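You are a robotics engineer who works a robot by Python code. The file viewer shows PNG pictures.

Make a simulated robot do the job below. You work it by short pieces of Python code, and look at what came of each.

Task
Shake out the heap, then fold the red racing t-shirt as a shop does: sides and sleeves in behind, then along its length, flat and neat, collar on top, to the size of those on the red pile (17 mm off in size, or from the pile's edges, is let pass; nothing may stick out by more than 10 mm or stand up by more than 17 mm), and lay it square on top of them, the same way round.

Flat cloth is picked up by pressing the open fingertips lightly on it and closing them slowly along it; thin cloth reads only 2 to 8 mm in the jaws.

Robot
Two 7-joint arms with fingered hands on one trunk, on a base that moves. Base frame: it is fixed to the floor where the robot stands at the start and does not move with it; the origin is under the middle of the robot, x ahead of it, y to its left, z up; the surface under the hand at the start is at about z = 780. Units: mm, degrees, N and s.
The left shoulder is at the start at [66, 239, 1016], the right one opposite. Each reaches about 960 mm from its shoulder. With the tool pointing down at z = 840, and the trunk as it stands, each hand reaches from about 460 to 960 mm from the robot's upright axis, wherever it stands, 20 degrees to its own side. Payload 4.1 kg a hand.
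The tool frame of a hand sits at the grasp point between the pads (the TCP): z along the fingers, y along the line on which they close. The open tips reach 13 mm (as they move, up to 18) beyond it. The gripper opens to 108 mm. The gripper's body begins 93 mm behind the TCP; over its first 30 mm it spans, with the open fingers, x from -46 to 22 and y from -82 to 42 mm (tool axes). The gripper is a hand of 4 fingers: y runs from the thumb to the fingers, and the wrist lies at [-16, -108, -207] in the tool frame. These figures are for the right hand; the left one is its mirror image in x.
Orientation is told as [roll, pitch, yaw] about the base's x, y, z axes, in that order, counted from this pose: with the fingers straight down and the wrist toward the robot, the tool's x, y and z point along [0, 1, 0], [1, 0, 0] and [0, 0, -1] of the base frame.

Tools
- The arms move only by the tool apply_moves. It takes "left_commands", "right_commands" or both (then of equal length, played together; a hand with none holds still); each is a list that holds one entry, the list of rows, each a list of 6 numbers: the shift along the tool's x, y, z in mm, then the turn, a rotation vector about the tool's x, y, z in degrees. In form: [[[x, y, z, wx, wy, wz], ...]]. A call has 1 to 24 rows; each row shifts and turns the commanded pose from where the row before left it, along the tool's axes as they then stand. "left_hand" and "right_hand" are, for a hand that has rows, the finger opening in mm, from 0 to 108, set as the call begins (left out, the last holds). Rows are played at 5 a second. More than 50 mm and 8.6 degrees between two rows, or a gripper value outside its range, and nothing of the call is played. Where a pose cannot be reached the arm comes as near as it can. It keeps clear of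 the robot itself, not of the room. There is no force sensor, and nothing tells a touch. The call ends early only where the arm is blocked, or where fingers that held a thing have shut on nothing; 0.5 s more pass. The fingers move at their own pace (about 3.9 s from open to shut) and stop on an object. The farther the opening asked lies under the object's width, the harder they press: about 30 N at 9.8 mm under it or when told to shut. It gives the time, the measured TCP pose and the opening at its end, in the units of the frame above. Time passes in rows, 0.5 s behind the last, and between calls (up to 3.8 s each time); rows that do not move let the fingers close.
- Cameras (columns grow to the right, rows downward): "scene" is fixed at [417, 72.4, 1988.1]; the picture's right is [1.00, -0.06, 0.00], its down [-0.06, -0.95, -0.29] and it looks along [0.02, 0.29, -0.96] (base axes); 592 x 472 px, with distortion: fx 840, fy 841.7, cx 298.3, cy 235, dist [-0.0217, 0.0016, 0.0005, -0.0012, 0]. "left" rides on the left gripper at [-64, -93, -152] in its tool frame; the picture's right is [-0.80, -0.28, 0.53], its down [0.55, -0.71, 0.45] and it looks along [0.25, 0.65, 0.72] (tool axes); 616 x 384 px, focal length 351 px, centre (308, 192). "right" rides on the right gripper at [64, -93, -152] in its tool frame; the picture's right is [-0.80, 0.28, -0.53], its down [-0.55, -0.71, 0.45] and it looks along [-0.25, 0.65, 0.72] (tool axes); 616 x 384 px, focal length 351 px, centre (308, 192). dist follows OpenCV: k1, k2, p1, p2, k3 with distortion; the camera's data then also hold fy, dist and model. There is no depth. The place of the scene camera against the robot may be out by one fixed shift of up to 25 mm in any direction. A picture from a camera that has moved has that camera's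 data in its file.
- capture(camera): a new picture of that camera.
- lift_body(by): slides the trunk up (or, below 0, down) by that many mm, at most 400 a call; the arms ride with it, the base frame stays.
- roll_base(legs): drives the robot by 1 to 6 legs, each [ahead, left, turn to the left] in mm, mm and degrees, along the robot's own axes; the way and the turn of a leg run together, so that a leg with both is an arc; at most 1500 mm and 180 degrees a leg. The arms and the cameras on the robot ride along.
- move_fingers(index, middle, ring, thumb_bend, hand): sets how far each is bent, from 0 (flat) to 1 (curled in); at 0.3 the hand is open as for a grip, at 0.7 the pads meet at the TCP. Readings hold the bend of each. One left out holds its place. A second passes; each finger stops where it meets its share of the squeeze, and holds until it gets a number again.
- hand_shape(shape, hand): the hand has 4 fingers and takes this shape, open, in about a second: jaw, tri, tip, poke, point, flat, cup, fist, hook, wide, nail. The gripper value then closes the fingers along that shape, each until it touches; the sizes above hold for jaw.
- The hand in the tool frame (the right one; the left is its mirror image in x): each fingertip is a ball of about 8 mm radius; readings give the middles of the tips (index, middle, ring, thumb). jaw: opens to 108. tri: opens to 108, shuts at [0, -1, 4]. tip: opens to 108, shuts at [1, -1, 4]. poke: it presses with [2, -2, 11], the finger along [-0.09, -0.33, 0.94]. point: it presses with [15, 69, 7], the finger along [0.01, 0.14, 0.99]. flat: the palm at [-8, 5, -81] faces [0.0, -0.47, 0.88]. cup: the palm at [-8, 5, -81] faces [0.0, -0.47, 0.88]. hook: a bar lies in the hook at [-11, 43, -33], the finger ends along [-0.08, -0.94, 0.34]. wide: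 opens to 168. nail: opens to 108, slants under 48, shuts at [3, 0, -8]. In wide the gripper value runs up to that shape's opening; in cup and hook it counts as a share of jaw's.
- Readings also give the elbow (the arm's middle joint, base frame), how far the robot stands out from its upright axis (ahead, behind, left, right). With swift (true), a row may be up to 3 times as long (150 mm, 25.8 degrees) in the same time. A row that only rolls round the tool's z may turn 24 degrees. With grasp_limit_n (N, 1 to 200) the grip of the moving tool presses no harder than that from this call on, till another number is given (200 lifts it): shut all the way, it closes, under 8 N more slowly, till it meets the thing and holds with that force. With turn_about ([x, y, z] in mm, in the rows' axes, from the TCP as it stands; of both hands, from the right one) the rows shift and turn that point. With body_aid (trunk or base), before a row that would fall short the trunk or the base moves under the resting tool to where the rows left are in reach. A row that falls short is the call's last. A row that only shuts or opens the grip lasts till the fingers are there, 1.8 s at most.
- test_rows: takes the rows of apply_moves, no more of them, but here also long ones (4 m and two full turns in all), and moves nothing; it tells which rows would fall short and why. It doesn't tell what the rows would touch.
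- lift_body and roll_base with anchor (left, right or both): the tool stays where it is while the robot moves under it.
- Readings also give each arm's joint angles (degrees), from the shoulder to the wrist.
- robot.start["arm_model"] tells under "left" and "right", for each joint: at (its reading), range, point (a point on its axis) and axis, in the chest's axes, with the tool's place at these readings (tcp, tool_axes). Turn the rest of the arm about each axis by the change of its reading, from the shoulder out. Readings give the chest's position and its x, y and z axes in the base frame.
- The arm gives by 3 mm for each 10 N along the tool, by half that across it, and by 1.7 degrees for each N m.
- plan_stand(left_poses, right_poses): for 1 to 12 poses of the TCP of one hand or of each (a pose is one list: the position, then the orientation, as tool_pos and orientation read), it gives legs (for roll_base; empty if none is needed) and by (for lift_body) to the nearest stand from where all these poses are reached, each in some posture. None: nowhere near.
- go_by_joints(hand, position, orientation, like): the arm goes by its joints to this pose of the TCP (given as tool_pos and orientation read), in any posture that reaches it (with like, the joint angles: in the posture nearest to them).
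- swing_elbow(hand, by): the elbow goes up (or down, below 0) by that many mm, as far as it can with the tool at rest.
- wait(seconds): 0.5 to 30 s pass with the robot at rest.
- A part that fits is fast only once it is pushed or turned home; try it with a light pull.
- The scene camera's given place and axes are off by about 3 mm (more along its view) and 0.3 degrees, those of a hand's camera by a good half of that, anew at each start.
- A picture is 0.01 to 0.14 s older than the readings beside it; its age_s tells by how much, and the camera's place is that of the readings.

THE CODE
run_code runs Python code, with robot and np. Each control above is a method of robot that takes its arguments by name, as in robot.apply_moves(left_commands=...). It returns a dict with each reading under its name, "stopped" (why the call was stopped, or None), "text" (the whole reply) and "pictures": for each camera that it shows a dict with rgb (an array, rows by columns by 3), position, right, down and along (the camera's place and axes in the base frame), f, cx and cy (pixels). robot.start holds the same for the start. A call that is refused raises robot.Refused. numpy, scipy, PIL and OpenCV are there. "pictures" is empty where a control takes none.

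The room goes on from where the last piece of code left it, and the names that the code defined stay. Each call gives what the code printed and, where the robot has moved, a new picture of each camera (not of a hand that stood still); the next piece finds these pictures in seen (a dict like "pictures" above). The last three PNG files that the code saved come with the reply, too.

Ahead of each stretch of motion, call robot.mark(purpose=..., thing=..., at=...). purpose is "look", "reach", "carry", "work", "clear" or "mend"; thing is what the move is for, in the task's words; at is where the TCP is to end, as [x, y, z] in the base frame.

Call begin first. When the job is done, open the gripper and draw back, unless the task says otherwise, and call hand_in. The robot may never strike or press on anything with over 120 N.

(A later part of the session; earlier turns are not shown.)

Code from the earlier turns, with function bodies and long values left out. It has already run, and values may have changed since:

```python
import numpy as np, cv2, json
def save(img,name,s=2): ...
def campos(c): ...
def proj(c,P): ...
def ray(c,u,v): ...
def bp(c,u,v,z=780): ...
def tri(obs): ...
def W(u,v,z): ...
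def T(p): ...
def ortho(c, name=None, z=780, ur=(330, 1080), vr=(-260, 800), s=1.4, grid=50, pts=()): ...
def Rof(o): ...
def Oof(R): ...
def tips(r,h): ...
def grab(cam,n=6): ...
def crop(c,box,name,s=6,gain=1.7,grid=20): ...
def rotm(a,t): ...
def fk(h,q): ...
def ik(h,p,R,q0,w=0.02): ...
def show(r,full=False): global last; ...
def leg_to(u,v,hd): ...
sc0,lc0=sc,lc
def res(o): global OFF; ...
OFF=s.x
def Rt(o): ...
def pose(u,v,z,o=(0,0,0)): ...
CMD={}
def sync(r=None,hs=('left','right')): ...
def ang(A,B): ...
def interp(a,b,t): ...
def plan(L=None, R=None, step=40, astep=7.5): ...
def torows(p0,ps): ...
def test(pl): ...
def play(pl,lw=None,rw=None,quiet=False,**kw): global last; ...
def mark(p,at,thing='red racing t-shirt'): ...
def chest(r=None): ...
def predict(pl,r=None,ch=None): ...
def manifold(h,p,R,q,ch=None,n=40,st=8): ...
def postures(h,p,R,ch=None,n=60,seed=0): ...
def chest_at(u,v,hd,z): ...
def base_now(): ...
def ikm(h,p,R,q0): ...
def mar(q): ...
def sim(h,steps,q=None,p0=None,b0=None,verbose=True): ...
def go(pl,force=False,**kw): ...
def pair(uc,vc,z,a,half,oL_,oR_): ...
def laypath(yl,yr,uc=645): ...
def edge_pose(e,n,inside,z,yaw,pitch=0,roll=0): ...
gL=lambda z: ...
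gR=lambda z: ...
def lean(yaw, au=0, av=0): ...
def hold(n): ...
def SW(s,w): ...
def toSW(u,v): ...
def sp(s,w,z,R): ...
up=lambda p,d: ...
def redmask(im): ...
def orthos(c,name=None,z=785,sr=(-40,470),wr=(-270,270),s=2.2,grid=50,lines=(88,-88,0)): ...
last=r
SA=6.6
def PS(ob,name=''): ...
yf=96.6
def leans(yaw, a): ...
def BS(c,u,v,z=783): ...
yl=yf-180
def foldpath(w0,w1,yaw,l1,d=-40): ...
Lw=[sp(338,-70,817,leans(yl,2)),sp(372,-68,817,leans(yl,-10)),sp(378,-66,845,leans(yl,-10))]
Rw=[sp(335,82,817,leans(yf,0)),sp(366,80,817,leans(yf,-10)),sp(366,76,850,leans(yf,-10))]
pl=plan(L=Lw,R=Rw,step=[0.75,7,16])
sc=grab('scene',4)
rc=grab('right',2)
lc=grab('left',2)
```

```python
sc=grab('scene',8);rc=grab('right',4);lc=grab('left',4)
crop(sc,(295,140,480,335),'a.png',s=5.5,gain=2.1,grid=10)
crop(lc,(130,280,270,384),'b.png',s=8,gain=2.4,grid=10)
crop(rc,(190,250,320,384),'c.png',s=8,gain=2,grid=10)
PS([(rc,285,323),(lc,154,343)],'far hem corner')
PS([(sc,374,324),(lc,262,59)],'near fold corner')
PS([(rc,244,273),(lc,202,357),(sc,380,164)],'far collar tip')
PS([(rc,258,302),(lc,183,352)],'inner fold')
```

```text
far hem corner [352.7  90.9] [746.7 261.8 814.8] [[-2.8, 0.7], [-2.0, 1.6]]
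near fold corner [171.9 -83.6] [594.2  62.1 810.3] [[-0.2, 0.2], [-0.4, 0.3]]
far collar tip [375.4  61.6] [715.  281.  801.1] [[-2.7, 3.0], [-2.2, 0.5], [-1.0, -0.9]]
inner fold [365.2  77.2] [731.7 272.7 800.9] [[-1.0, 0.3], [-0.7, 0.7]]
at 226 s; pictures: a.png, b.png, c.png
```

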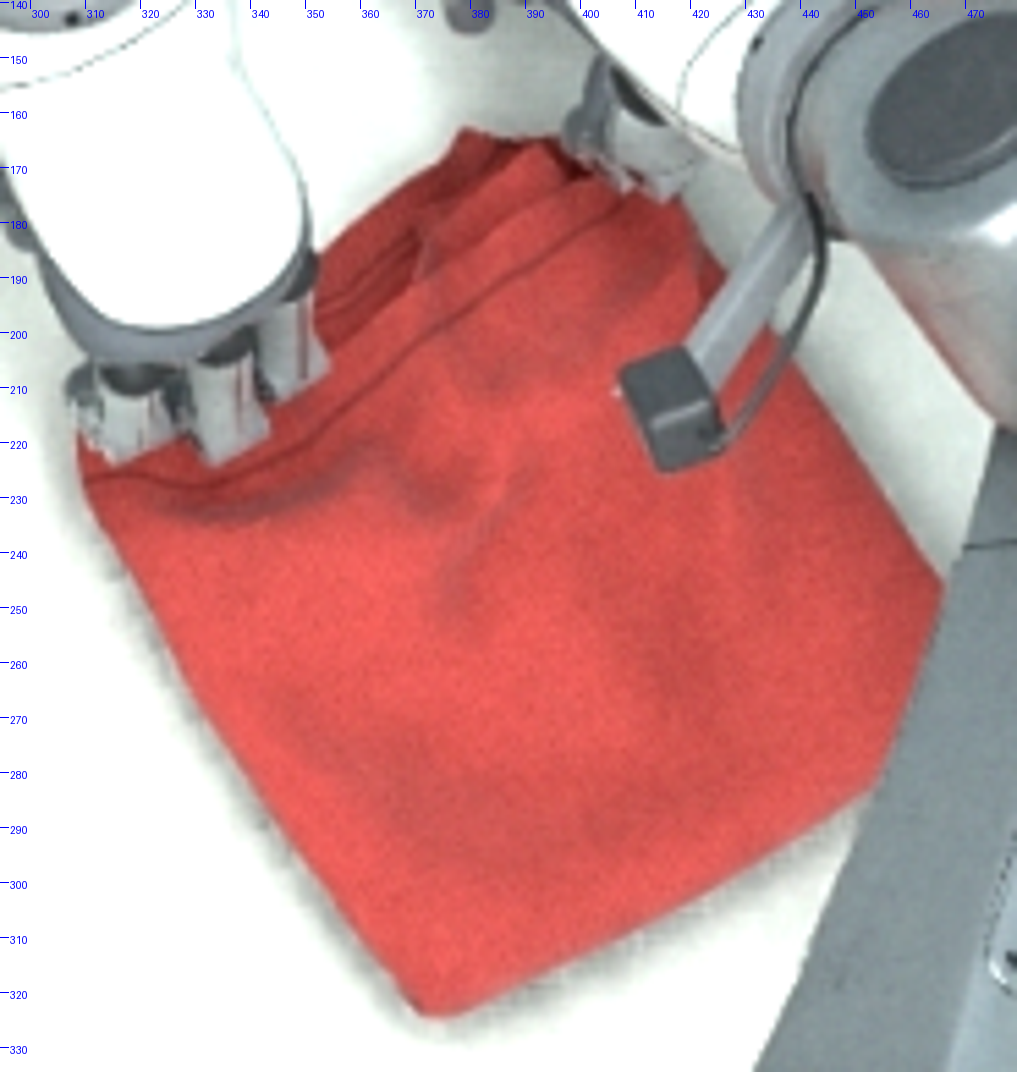

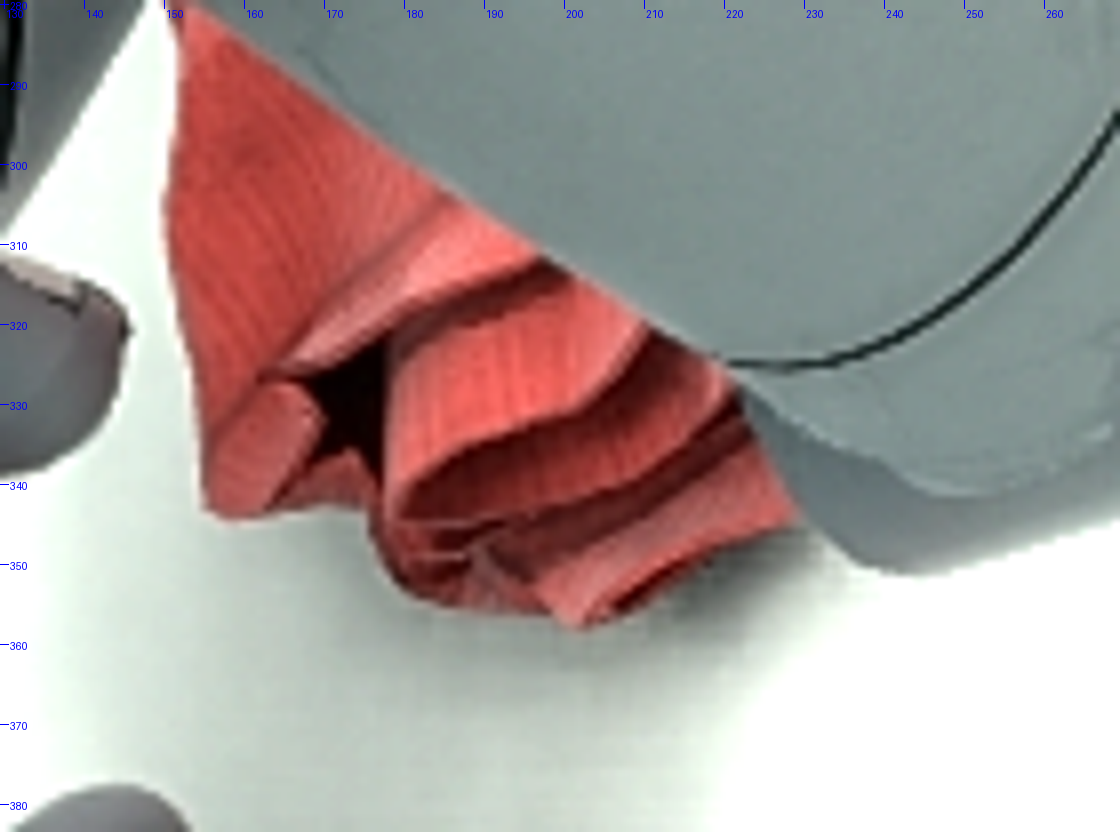

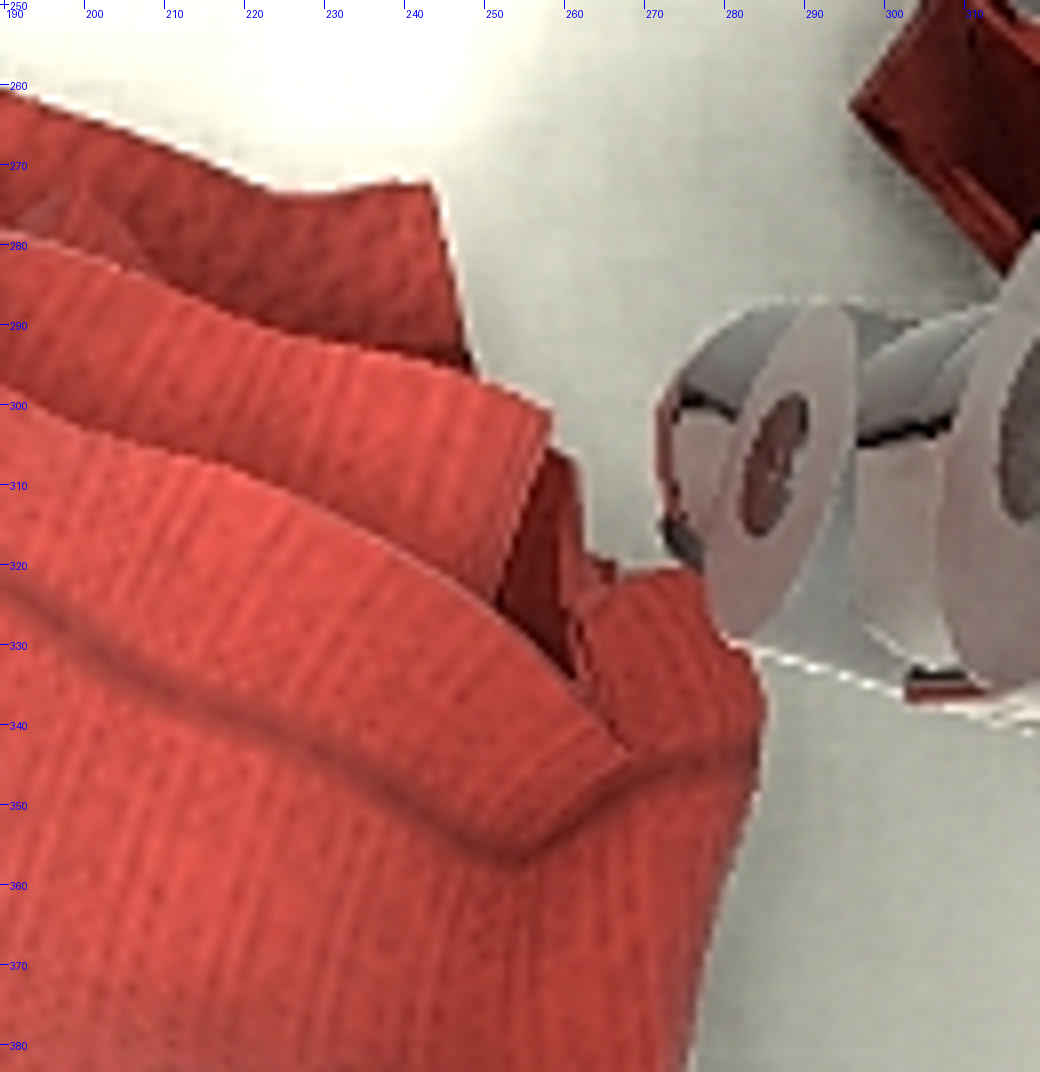

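```python
def lsw(yaw,a=0,b=0):
    t=np.radians(SA);return lean(yaw,-a*np.sin(t)+b*np.cos(t),a*np.cos(t)+b*np.sin(t))
def pats(pairs,zp=796.5,zu=842,nh=3):
    pl={'left':[],'right':[]};sv=dict(CMD)
    for (Ls,Lw_),(Rs,Rw_) in pairs:
        A=sp(Ls,Lw_,zp,lsw(yl,0,4));B=sp(Rs,Rw_,zp,lsw(yf,-2,4))
        for Lp,Rp,st in [(up(A,zu-zp),up(B,zu-zp),35),(up(A,10),up(B,10),20),(A,B,5)]:
            p=plan(L=[Lp],R=[Rp],step=st)
            for h in pl: pl[h]+=p[h];CMD[h]=p[h][-1]
        for h in pl: pl[h]+=[CMD[h]]*nh
        p=plan(L=[up(A,zu-zp-6)],R=[up(B,zu-zp-6)],step=21)
        for h in pl: pl[h]+=p[h];CMD[h]=p[h][-1]
    CMD.update(sv);return pl
pl=pats([((352,-68),(320,22)),((348,-24),(324,64))])
mark('work',pl['right'][-3])
r=go(pl)
sc=grab('scene',6);rc=grab('right',3);lc=grab('left',3)
print(orthos(sc,'a.png',z=800,sr=(100,480),wr=(-150,200),s=3))
crop(rc,(0,40,400,384),'b.png',s=3,gain=1.7)
crop(lc,(60,40,520,384),'c.png',s=2.7,gain=2.2)
```

```text
t=231.6 stopped=None
 left: uvz=[632.4 244.3 836.1] rpy_t=[ -3.9  -0.1 -83.5] w=31.0 q=[47.5, 47.7, -45.3, 105.7, 89.4, -70.2, -30.4] el=[ 377.  567. 1017.]
 right: uvz=[723.5 230.4 835.9] rpy_t=[ 3.6 -1.6 96.7] w=28.8 q=[75.7, 14.6, -76.4, 37.7, -57.7, 61.5, 110.0] el=[ 521. -108. 1082.]
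 base uv=[48. 79.] hd=2.8 chest z=1163.4
 err {'left': [-0.8, 0.4, 0.1], 'right': [0.2, 0.2, -0.1]}
{190: (-86, 99), 220: (-89, 99), 250: (-90, 92), 280: (-92, 100), 310: (-90, 67), 340: (-87, 95), 370: (-66, -12), 400: (142, 200)}
at 232 s; pictures: scene, right, left, a.png, b.png, c.png
```

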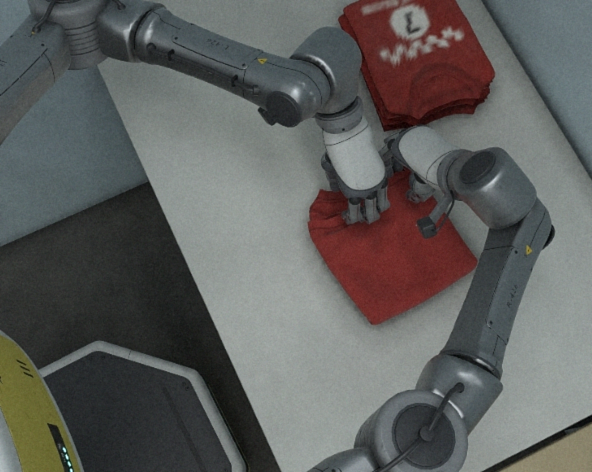

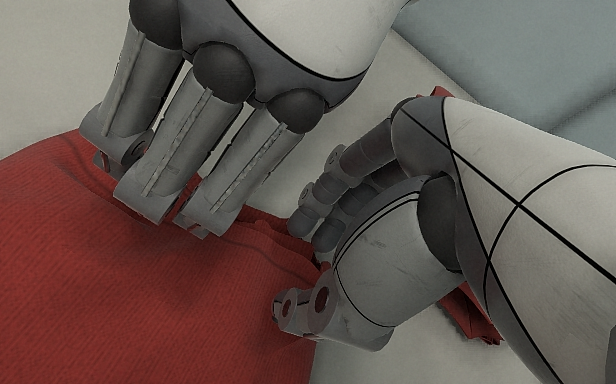

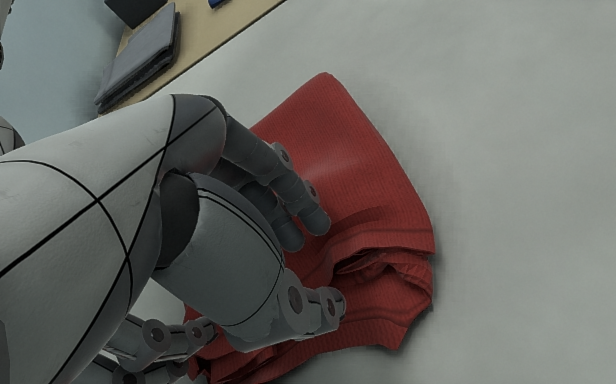

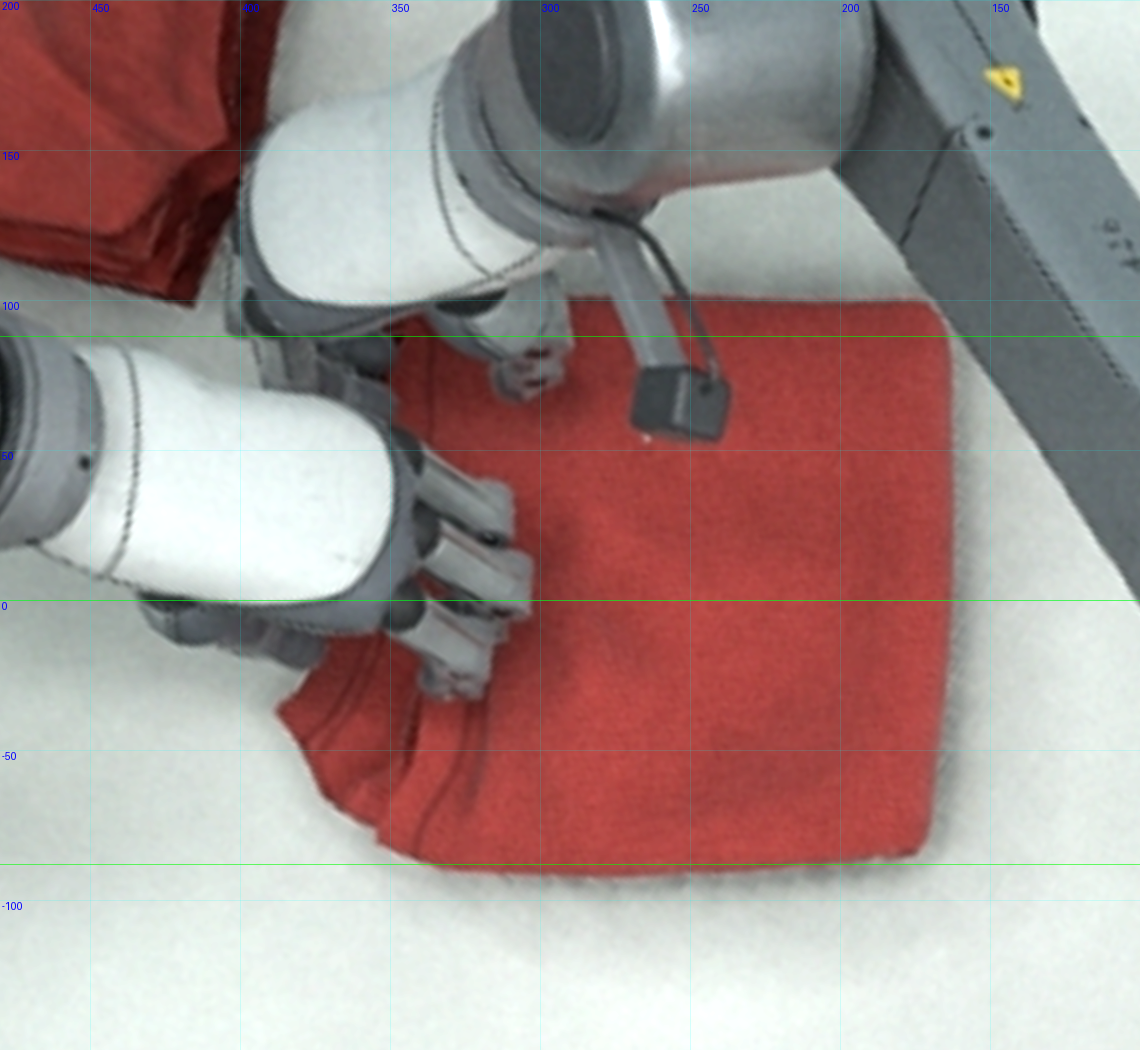

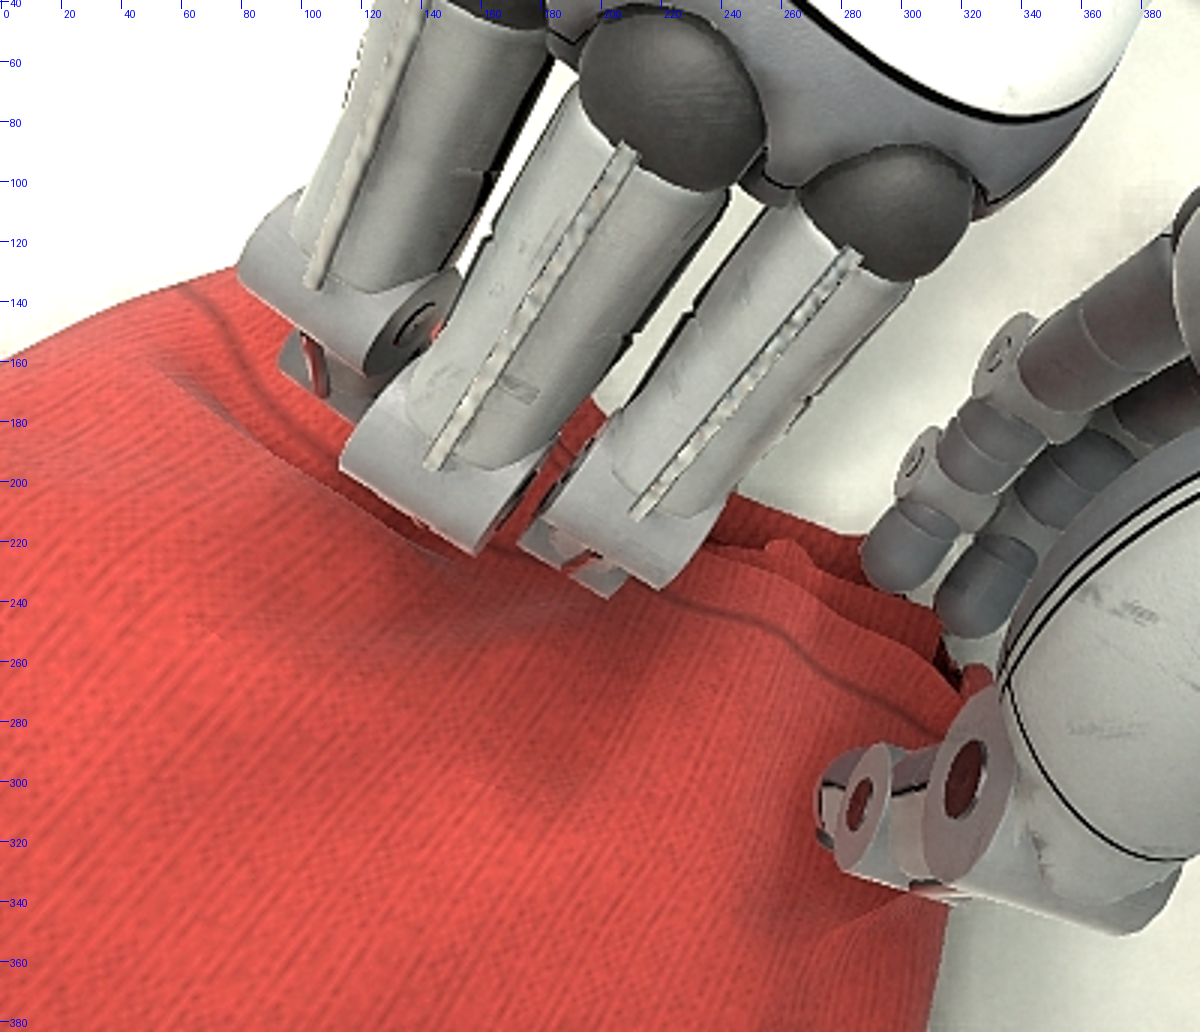

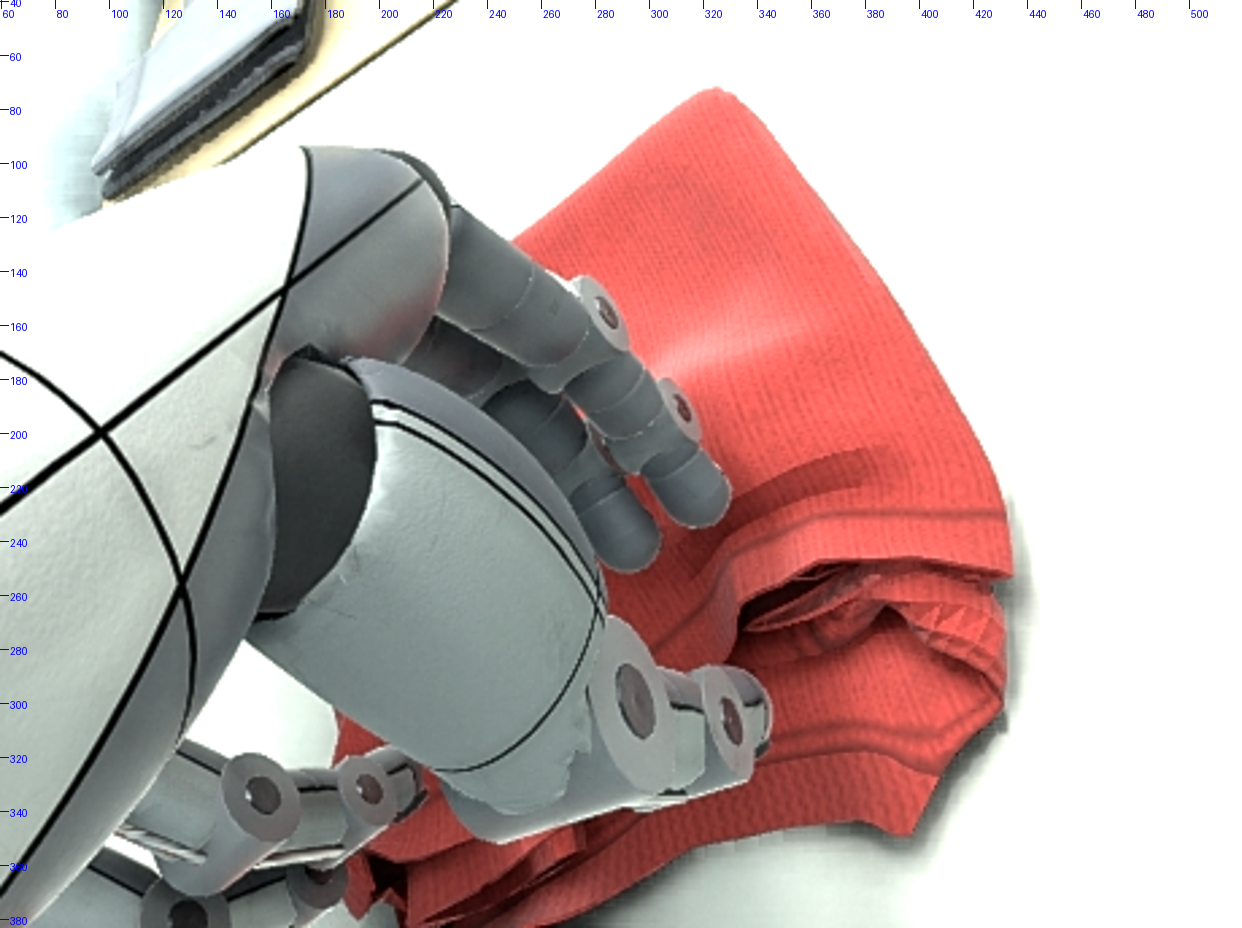

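```python
print(OFF)
sc=grab('scene',10);rc=grab('right',4);lc=grab('left',4)
def redness(c):
    im=cv2.GaussianBlur(c['rgb'].astype(np.float32),(0,0),0.6)
    return (im[...,0]-0.5*(im[...,1]+im[...,2]))/(im.sum(-1)/3+8)
def edge_along(c,p0,p1,thr=0.4,n=400):
    # last red point going from p0 (inside) to p1 (outside); 3D points
    t=np.linspace(0,1,n);P=p0+(p1-p0)*t[:,None];px=proj(c,P).astype(np.float32)
    v=cv2.remap(c['rgb'].astype(np.float32),px[None,:,0],px[None,:,1],cv2.INTER_LINEAR,borderValue=(-1,-1,-1))[0]
    ok=v[:,0]>=0;rd=(v[:,0]-0.5*(v[:,1]+v[:,2]));rn=rd/(v.sum(-1)/3+8)
    k=np.where((rn>thr)&ok)[0]
    if not len(k): return None
    k=k[-1];ref=np.median(rd[max(0,k-60):k+1]);kk=np.where((rd>0.5*ref)&ok)[0][-1]
    return P[kk]
def wedge(c,s,side,z):
    a=SW(s,7+side*65);b=SW(s,7+side*115);p=edge_along(c,W(*a,z),W(*b,z))
    return None if p is None else round(float(toSW(*T(p)[:2])[1]),1)
for s in (185,210,240,270,300,330,350,365):
    print(s,'near sc',[wedge(sc,s,-1,z) for z in (790,805,820)],'lc',[wedge(lc,s,-1,z) for z in (790,805,820)],'| far sc',[wedge(sc,s,1,z) for z in (790,805,820)],'rc',[wedge(rc,s,1,z) for z in (790,805,820)])
ortho(sc0,'a.png',z=835,ur=(720,980),vr=(270,560),s=4,grid=20)
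```

```text
[-10.18097964 -12.2361283    3.59325083]
185 near sc [-83.7, -86.3, -89.0] lc [-91.5, -89.3, -83.6] | far sc [103.0, 97.9, 92.9] rc [None, None, None]
210 near sc [-86.2, -89.0, -91.6] lc [-92.0, -90.7, -88.8] | far sc [102.7, 97.7, 92.8] rc [None, None, None]
240 near sc [-88.1, -90.8, -93.6] lc [-92.8, -91.3, -89.8] | far sc [103.8, 98.9, 94.1] rc [None, None, None]
270 near sc [-89.8, -92.6, -95.2] lc [-93.5, -92.3, -90.7] | far sc [86.5, 86.8, 88.8] rc [None, None, 74.0]
300 near sc [-89.3, -92.0, -94.2] lc [-92.2, -91.5, -91.0] | far sc [76.1, None, None] rc [106.1, 98.2, None]
330 near sc [-88.2, -90.1, -92.0] lc [-89.6, -89.7, -89.5] | far sc [86.4, 84.2, 83.3] rc [110.2, 97.4, 81.6]
350 near sc [-82.2, -83.1, -80.2] lc [-82.9, -85.3, -87.1] | far sc [97.4, 90.3, None] rc [95.1, 93.3, 73.6]
365 near sc [-70.5, -70.8, -70.0] lc [-72.7, -74.8, -81.9] | far sc [None, None, None] rc [101.4, None, None]
at 232 s; pictures: a.png
```

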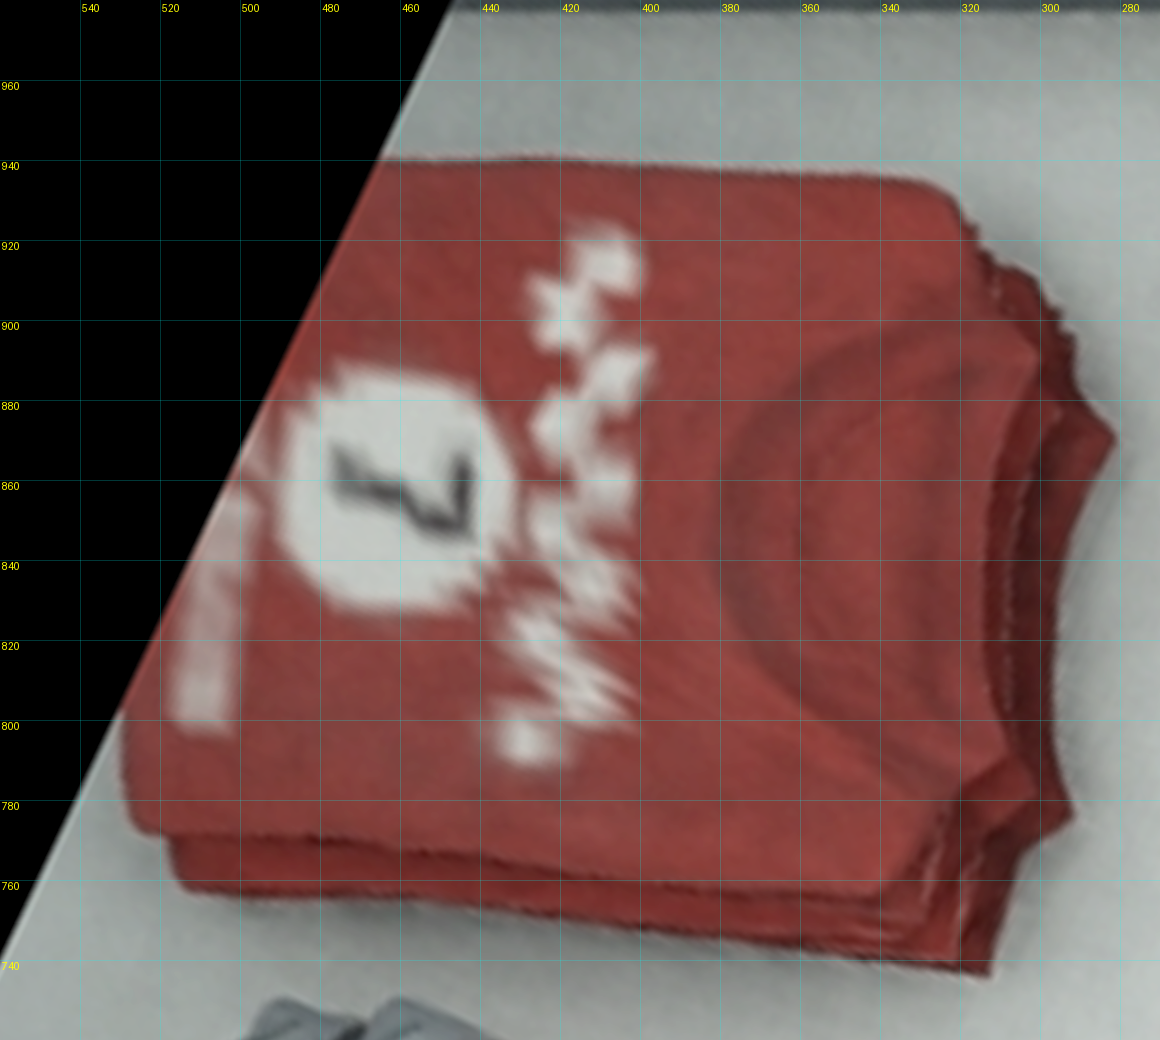

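```python
def curve_tri(c1,pts,c2,poly,zr=(782,850)):
    poly=np.array(poly,float);out=[]
    d=np.concatenate([np.linspace(a,b,40) for a,b in zip(poly[:-1],poly[1:])])
    for p in pts:
        zs=np.arange(*zr,0.5);P=np.array([bp(c1,*p,z) for z in zs]);px=proj(c2,P)
        dist=np.linalg.norm(px[:,None]-d[None],axis=2).min(1);k=dist.argmin();t=T(P[k])
        out.append((toSW(t[0],t[1]).round(0).tolist(),float(zs[k]),round(float(dist[k]),1)))
    return out
lst=[(432,231),(400,230),(370,230),(350,232),(332,240),(322,255),(310,270),(295,278)]
rst=[(60,135),(72,148),(80,162),(90,178),(110,192),(170,222),(207,236),(230,244),(250,248),(262,256),(280,268),(300,276),(312,285)]
for o in curve_tri(lc,lst,rc,rst):print(o)
crop(sc,(295,140,480,335),'a.png',s=5.5,gain=2.1,grid=10)
crop(lc,(280,200,450,360),'b.png',s=6.5,gain=2.4,grid=10)
```

```text
([344.0, -86.0], 795.0, 4.8)
([337.0, -71.0], 801.5, 0.4)
([327.0, -55.0], 802.5, 0.4)
([323.0, -44.0], 806.0, 0.4)
([322.0, -31.0], 807.0, 0.6)
([325.0, -20.0], 802.5, 0.2)
([328.0, -7.0], 798.5, 0.6)
([329.0, 3.0], 800.5, 0.5)
at 232 s; pictures: a.png, b.png
```

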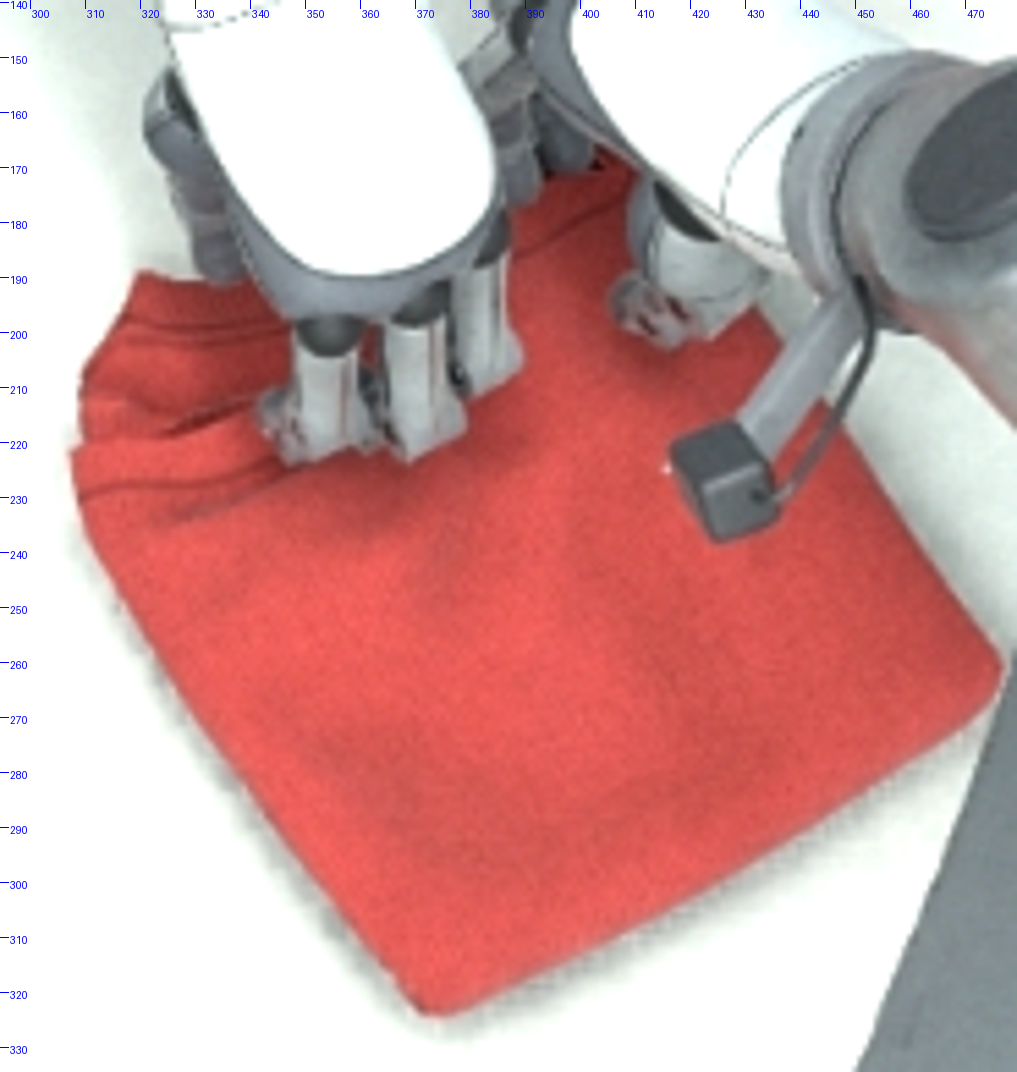

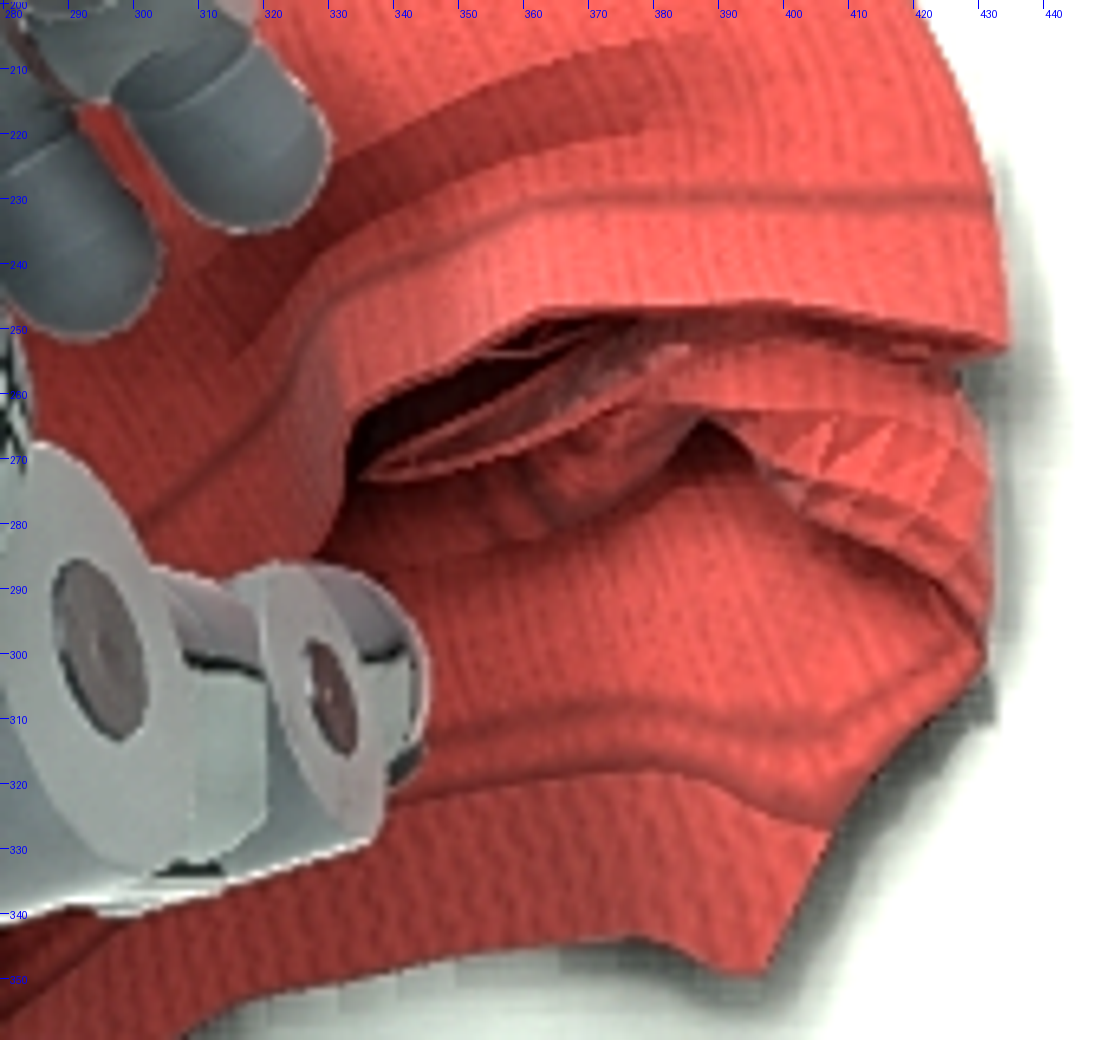

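```python
PL=sp(318,-67,804.5,lsw(yl,0,-3));PR=sp(318,76,806.5,lsw(yf,-2,0))
mark('mend',PR)
r=go(plan(L=[up(PL,28),up(PL,8),PL],R=[up(PR,28),up(PR,8),PR],step=[20,12,5]),quiet=True)
r=play(hold(2),lw=0,rw=0,quiet=True)
r=go(plan(L=[sp(316,-67,815,lsw(yl,0,-2)),sp(308,-68,842,leans(yl,0))],R=[sp(316,76,817,lsw(yf,-2,0)),sp(308,77,844,leans(yf,0))],step=[6,10]))
sc=grab('scene',4);rc=grab('right',2);lc=grab('left',2)
print(orthos(sc,'a.png',z=800,sr=(100,480),wr=(-150,200),s=3))
crop(rc,(0,40,400,384),'b.png',s=3,gain=1.7)
crop(lc,(60,40,520,384),'c.png',s=2.7,gain=2.2)
```

```text
t=238.2 stopped=None
 left: uvz=[593.5 199.7 841.4] rpy_t=[ -0.1   0.1 -83.3] w=0.0 q=[46.0, 47.3, -48.6, 117.4, 79.2, -66.9, -19.2] el=[ 372.  567. 1007.]
 right: uvz=[738.2 217.  844.3] rpy_t=[-0.4  0.4 96.5] w=0.0 q=[76.9, 17.2, -77.3, 40.9, -60.0, 59.2, 110.9] el=[ 526. -122. 1094.]
 base uv=[48. 79.] hd=2.8 chest z=1163.2
 err {'left': [-0.5, 0.6, -0.6], 'right': [0.1, 1.1, 0.3]}
{190: (-89, 96), 220: (-91, 98), 250: (-94, 60), 280: (-94, 102), 310: (-90, 82), 340: (-76, 72), 370: (20, 69), 400: (130, 200)}
at 243 s; pictures: scene, right, left, a.png, b.png, c.png
```

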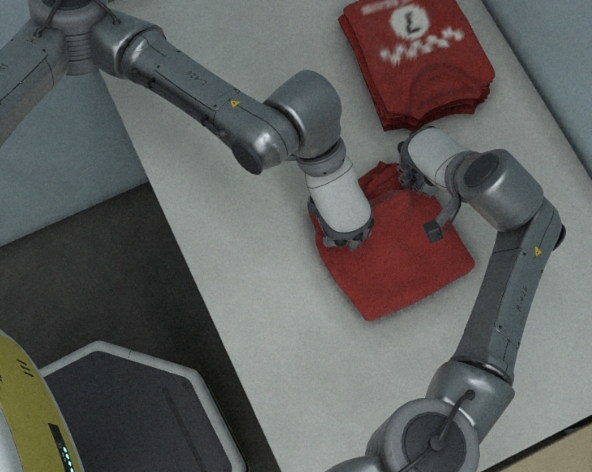

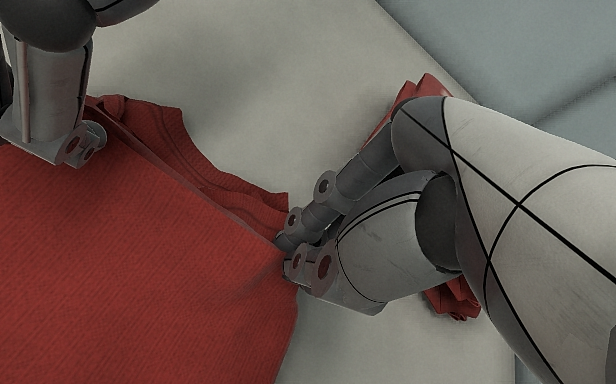

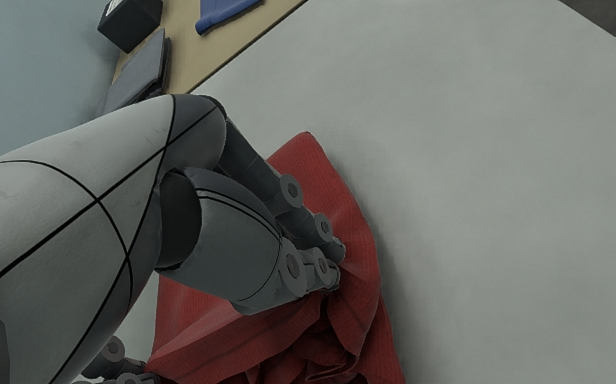

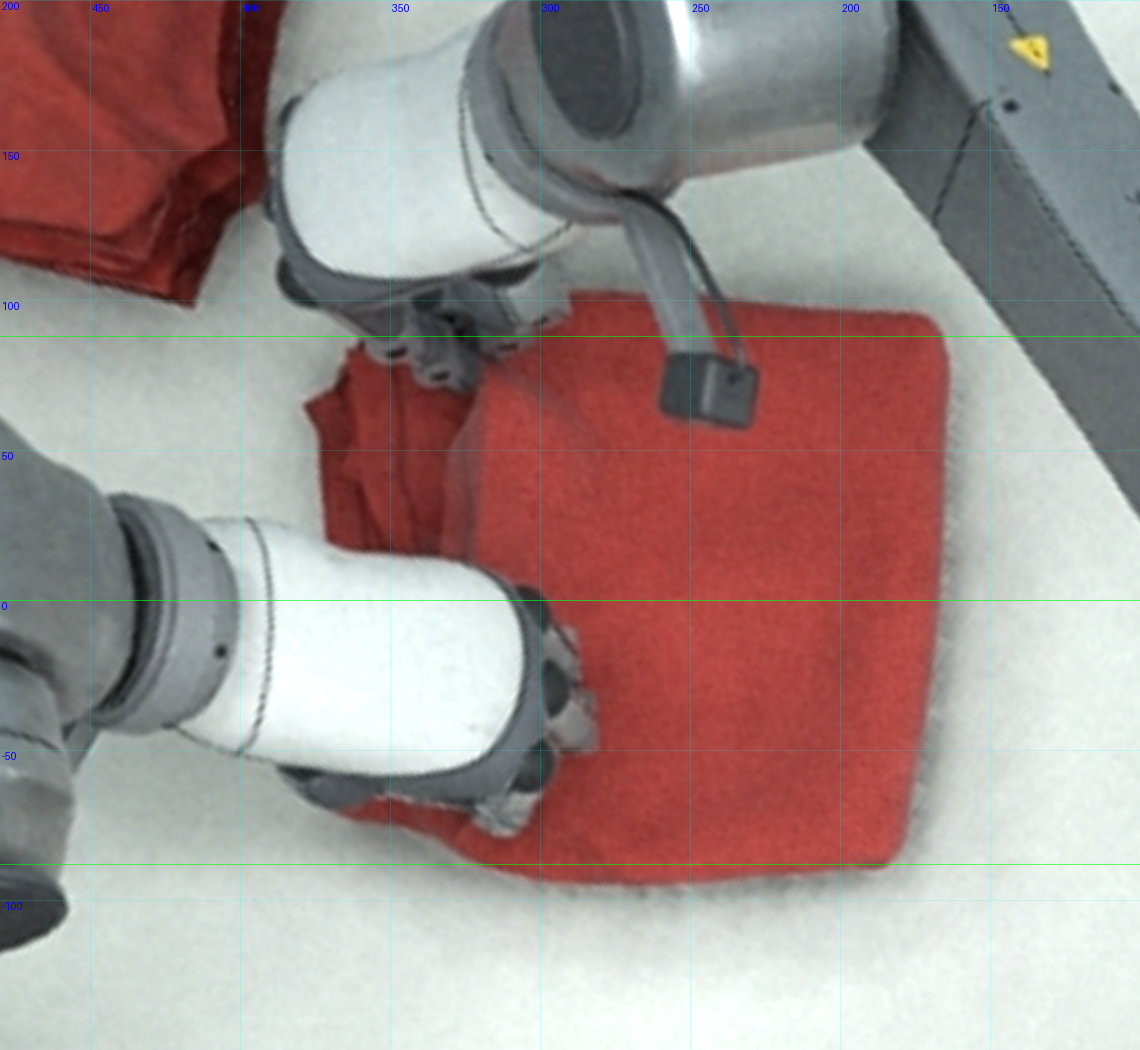

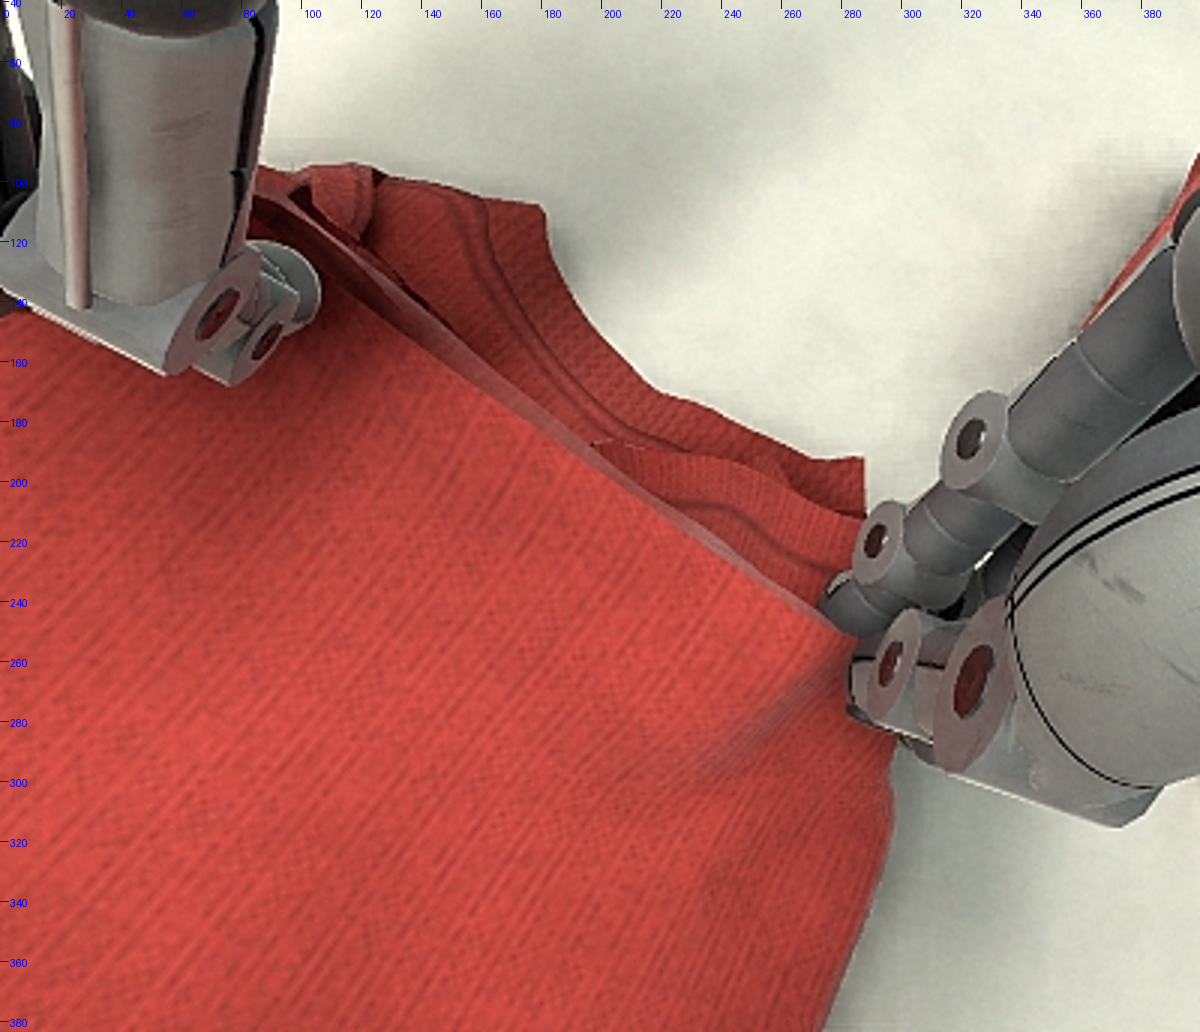

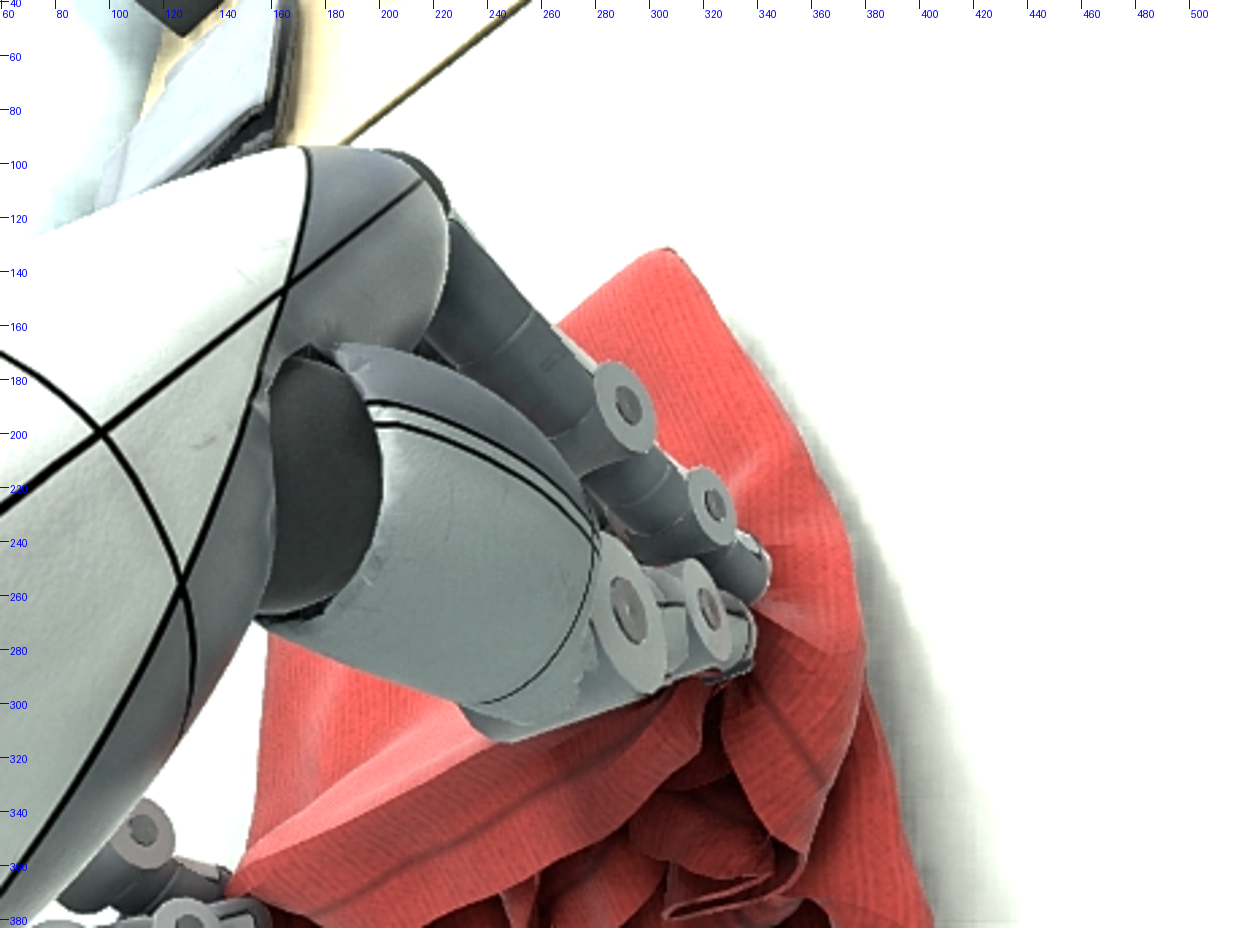

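```python
S=[(282,885,0),(235,915,0),(175,925,-2),(110,915,-6),(55,882,-10),(20,842,-14),(4,815,-16)]
Lw=[sp(s,-67,z,leans(yl,l)) for s,z,l in S];Rw=[sp(s,78,z,leans(yf,l)) for s,z,l in S]
mark('mend',Rw[-1])
r=go(plan(L=Lw,R=Rw,step=[20,22,24,24,22,18,11]))
sc=grab('scene',4);rc=grab('right',2);lc=grab('left',2)
print(orthos(sc,'a.png',sr=(-70,450)))
crop(rc,(0,0,440,384),'b.png',s=2.6,gain=1.6)
crop(lc,(100,150,466,384),'c.png',s=3,gain=2.0)
```

```text
t=250.2 stopped=None
 left: uvz=[ 630.2 -102.5  813.7] rpy_t=[ -0.1  16.1 -83.5] w=0.0 q=[71.4, 2.9, -67.3, 75.4, 68.2, -72.3, -4.8] el=[ 480.  254. 1042.]
 right: uvz=[775.1 -85.  815.6] rpy_t=[ -0.5 -15.8  96.8] w=0.0 q=[59.8, 39.8, -65.1, 36.1, -43.9, 77.2, 76.2] el=[ 479. -298. 1045.]
 base uv=[48. 79.] hd=2.8 chest z=1163.2
 err {'left': [0.2, 0.2, -1.3], 'right': [1.1, 1.0, 0.6]}
{10: (56, 69), 40: (69, 86), 70: (67, 95), 100: (-36, 100), 130: (-40, 98), 160: (-43, 97), 190: (-45, 95), 220: (-48, 93), 250: (-50, 92), 280: (-52, 93), 310: (-54, 91), 340: (-38, 92), 370: (-48, 67), 400: (138, 270)}
at 250 s; pictures: scene, right, left, a.png, b.png, c.png
```

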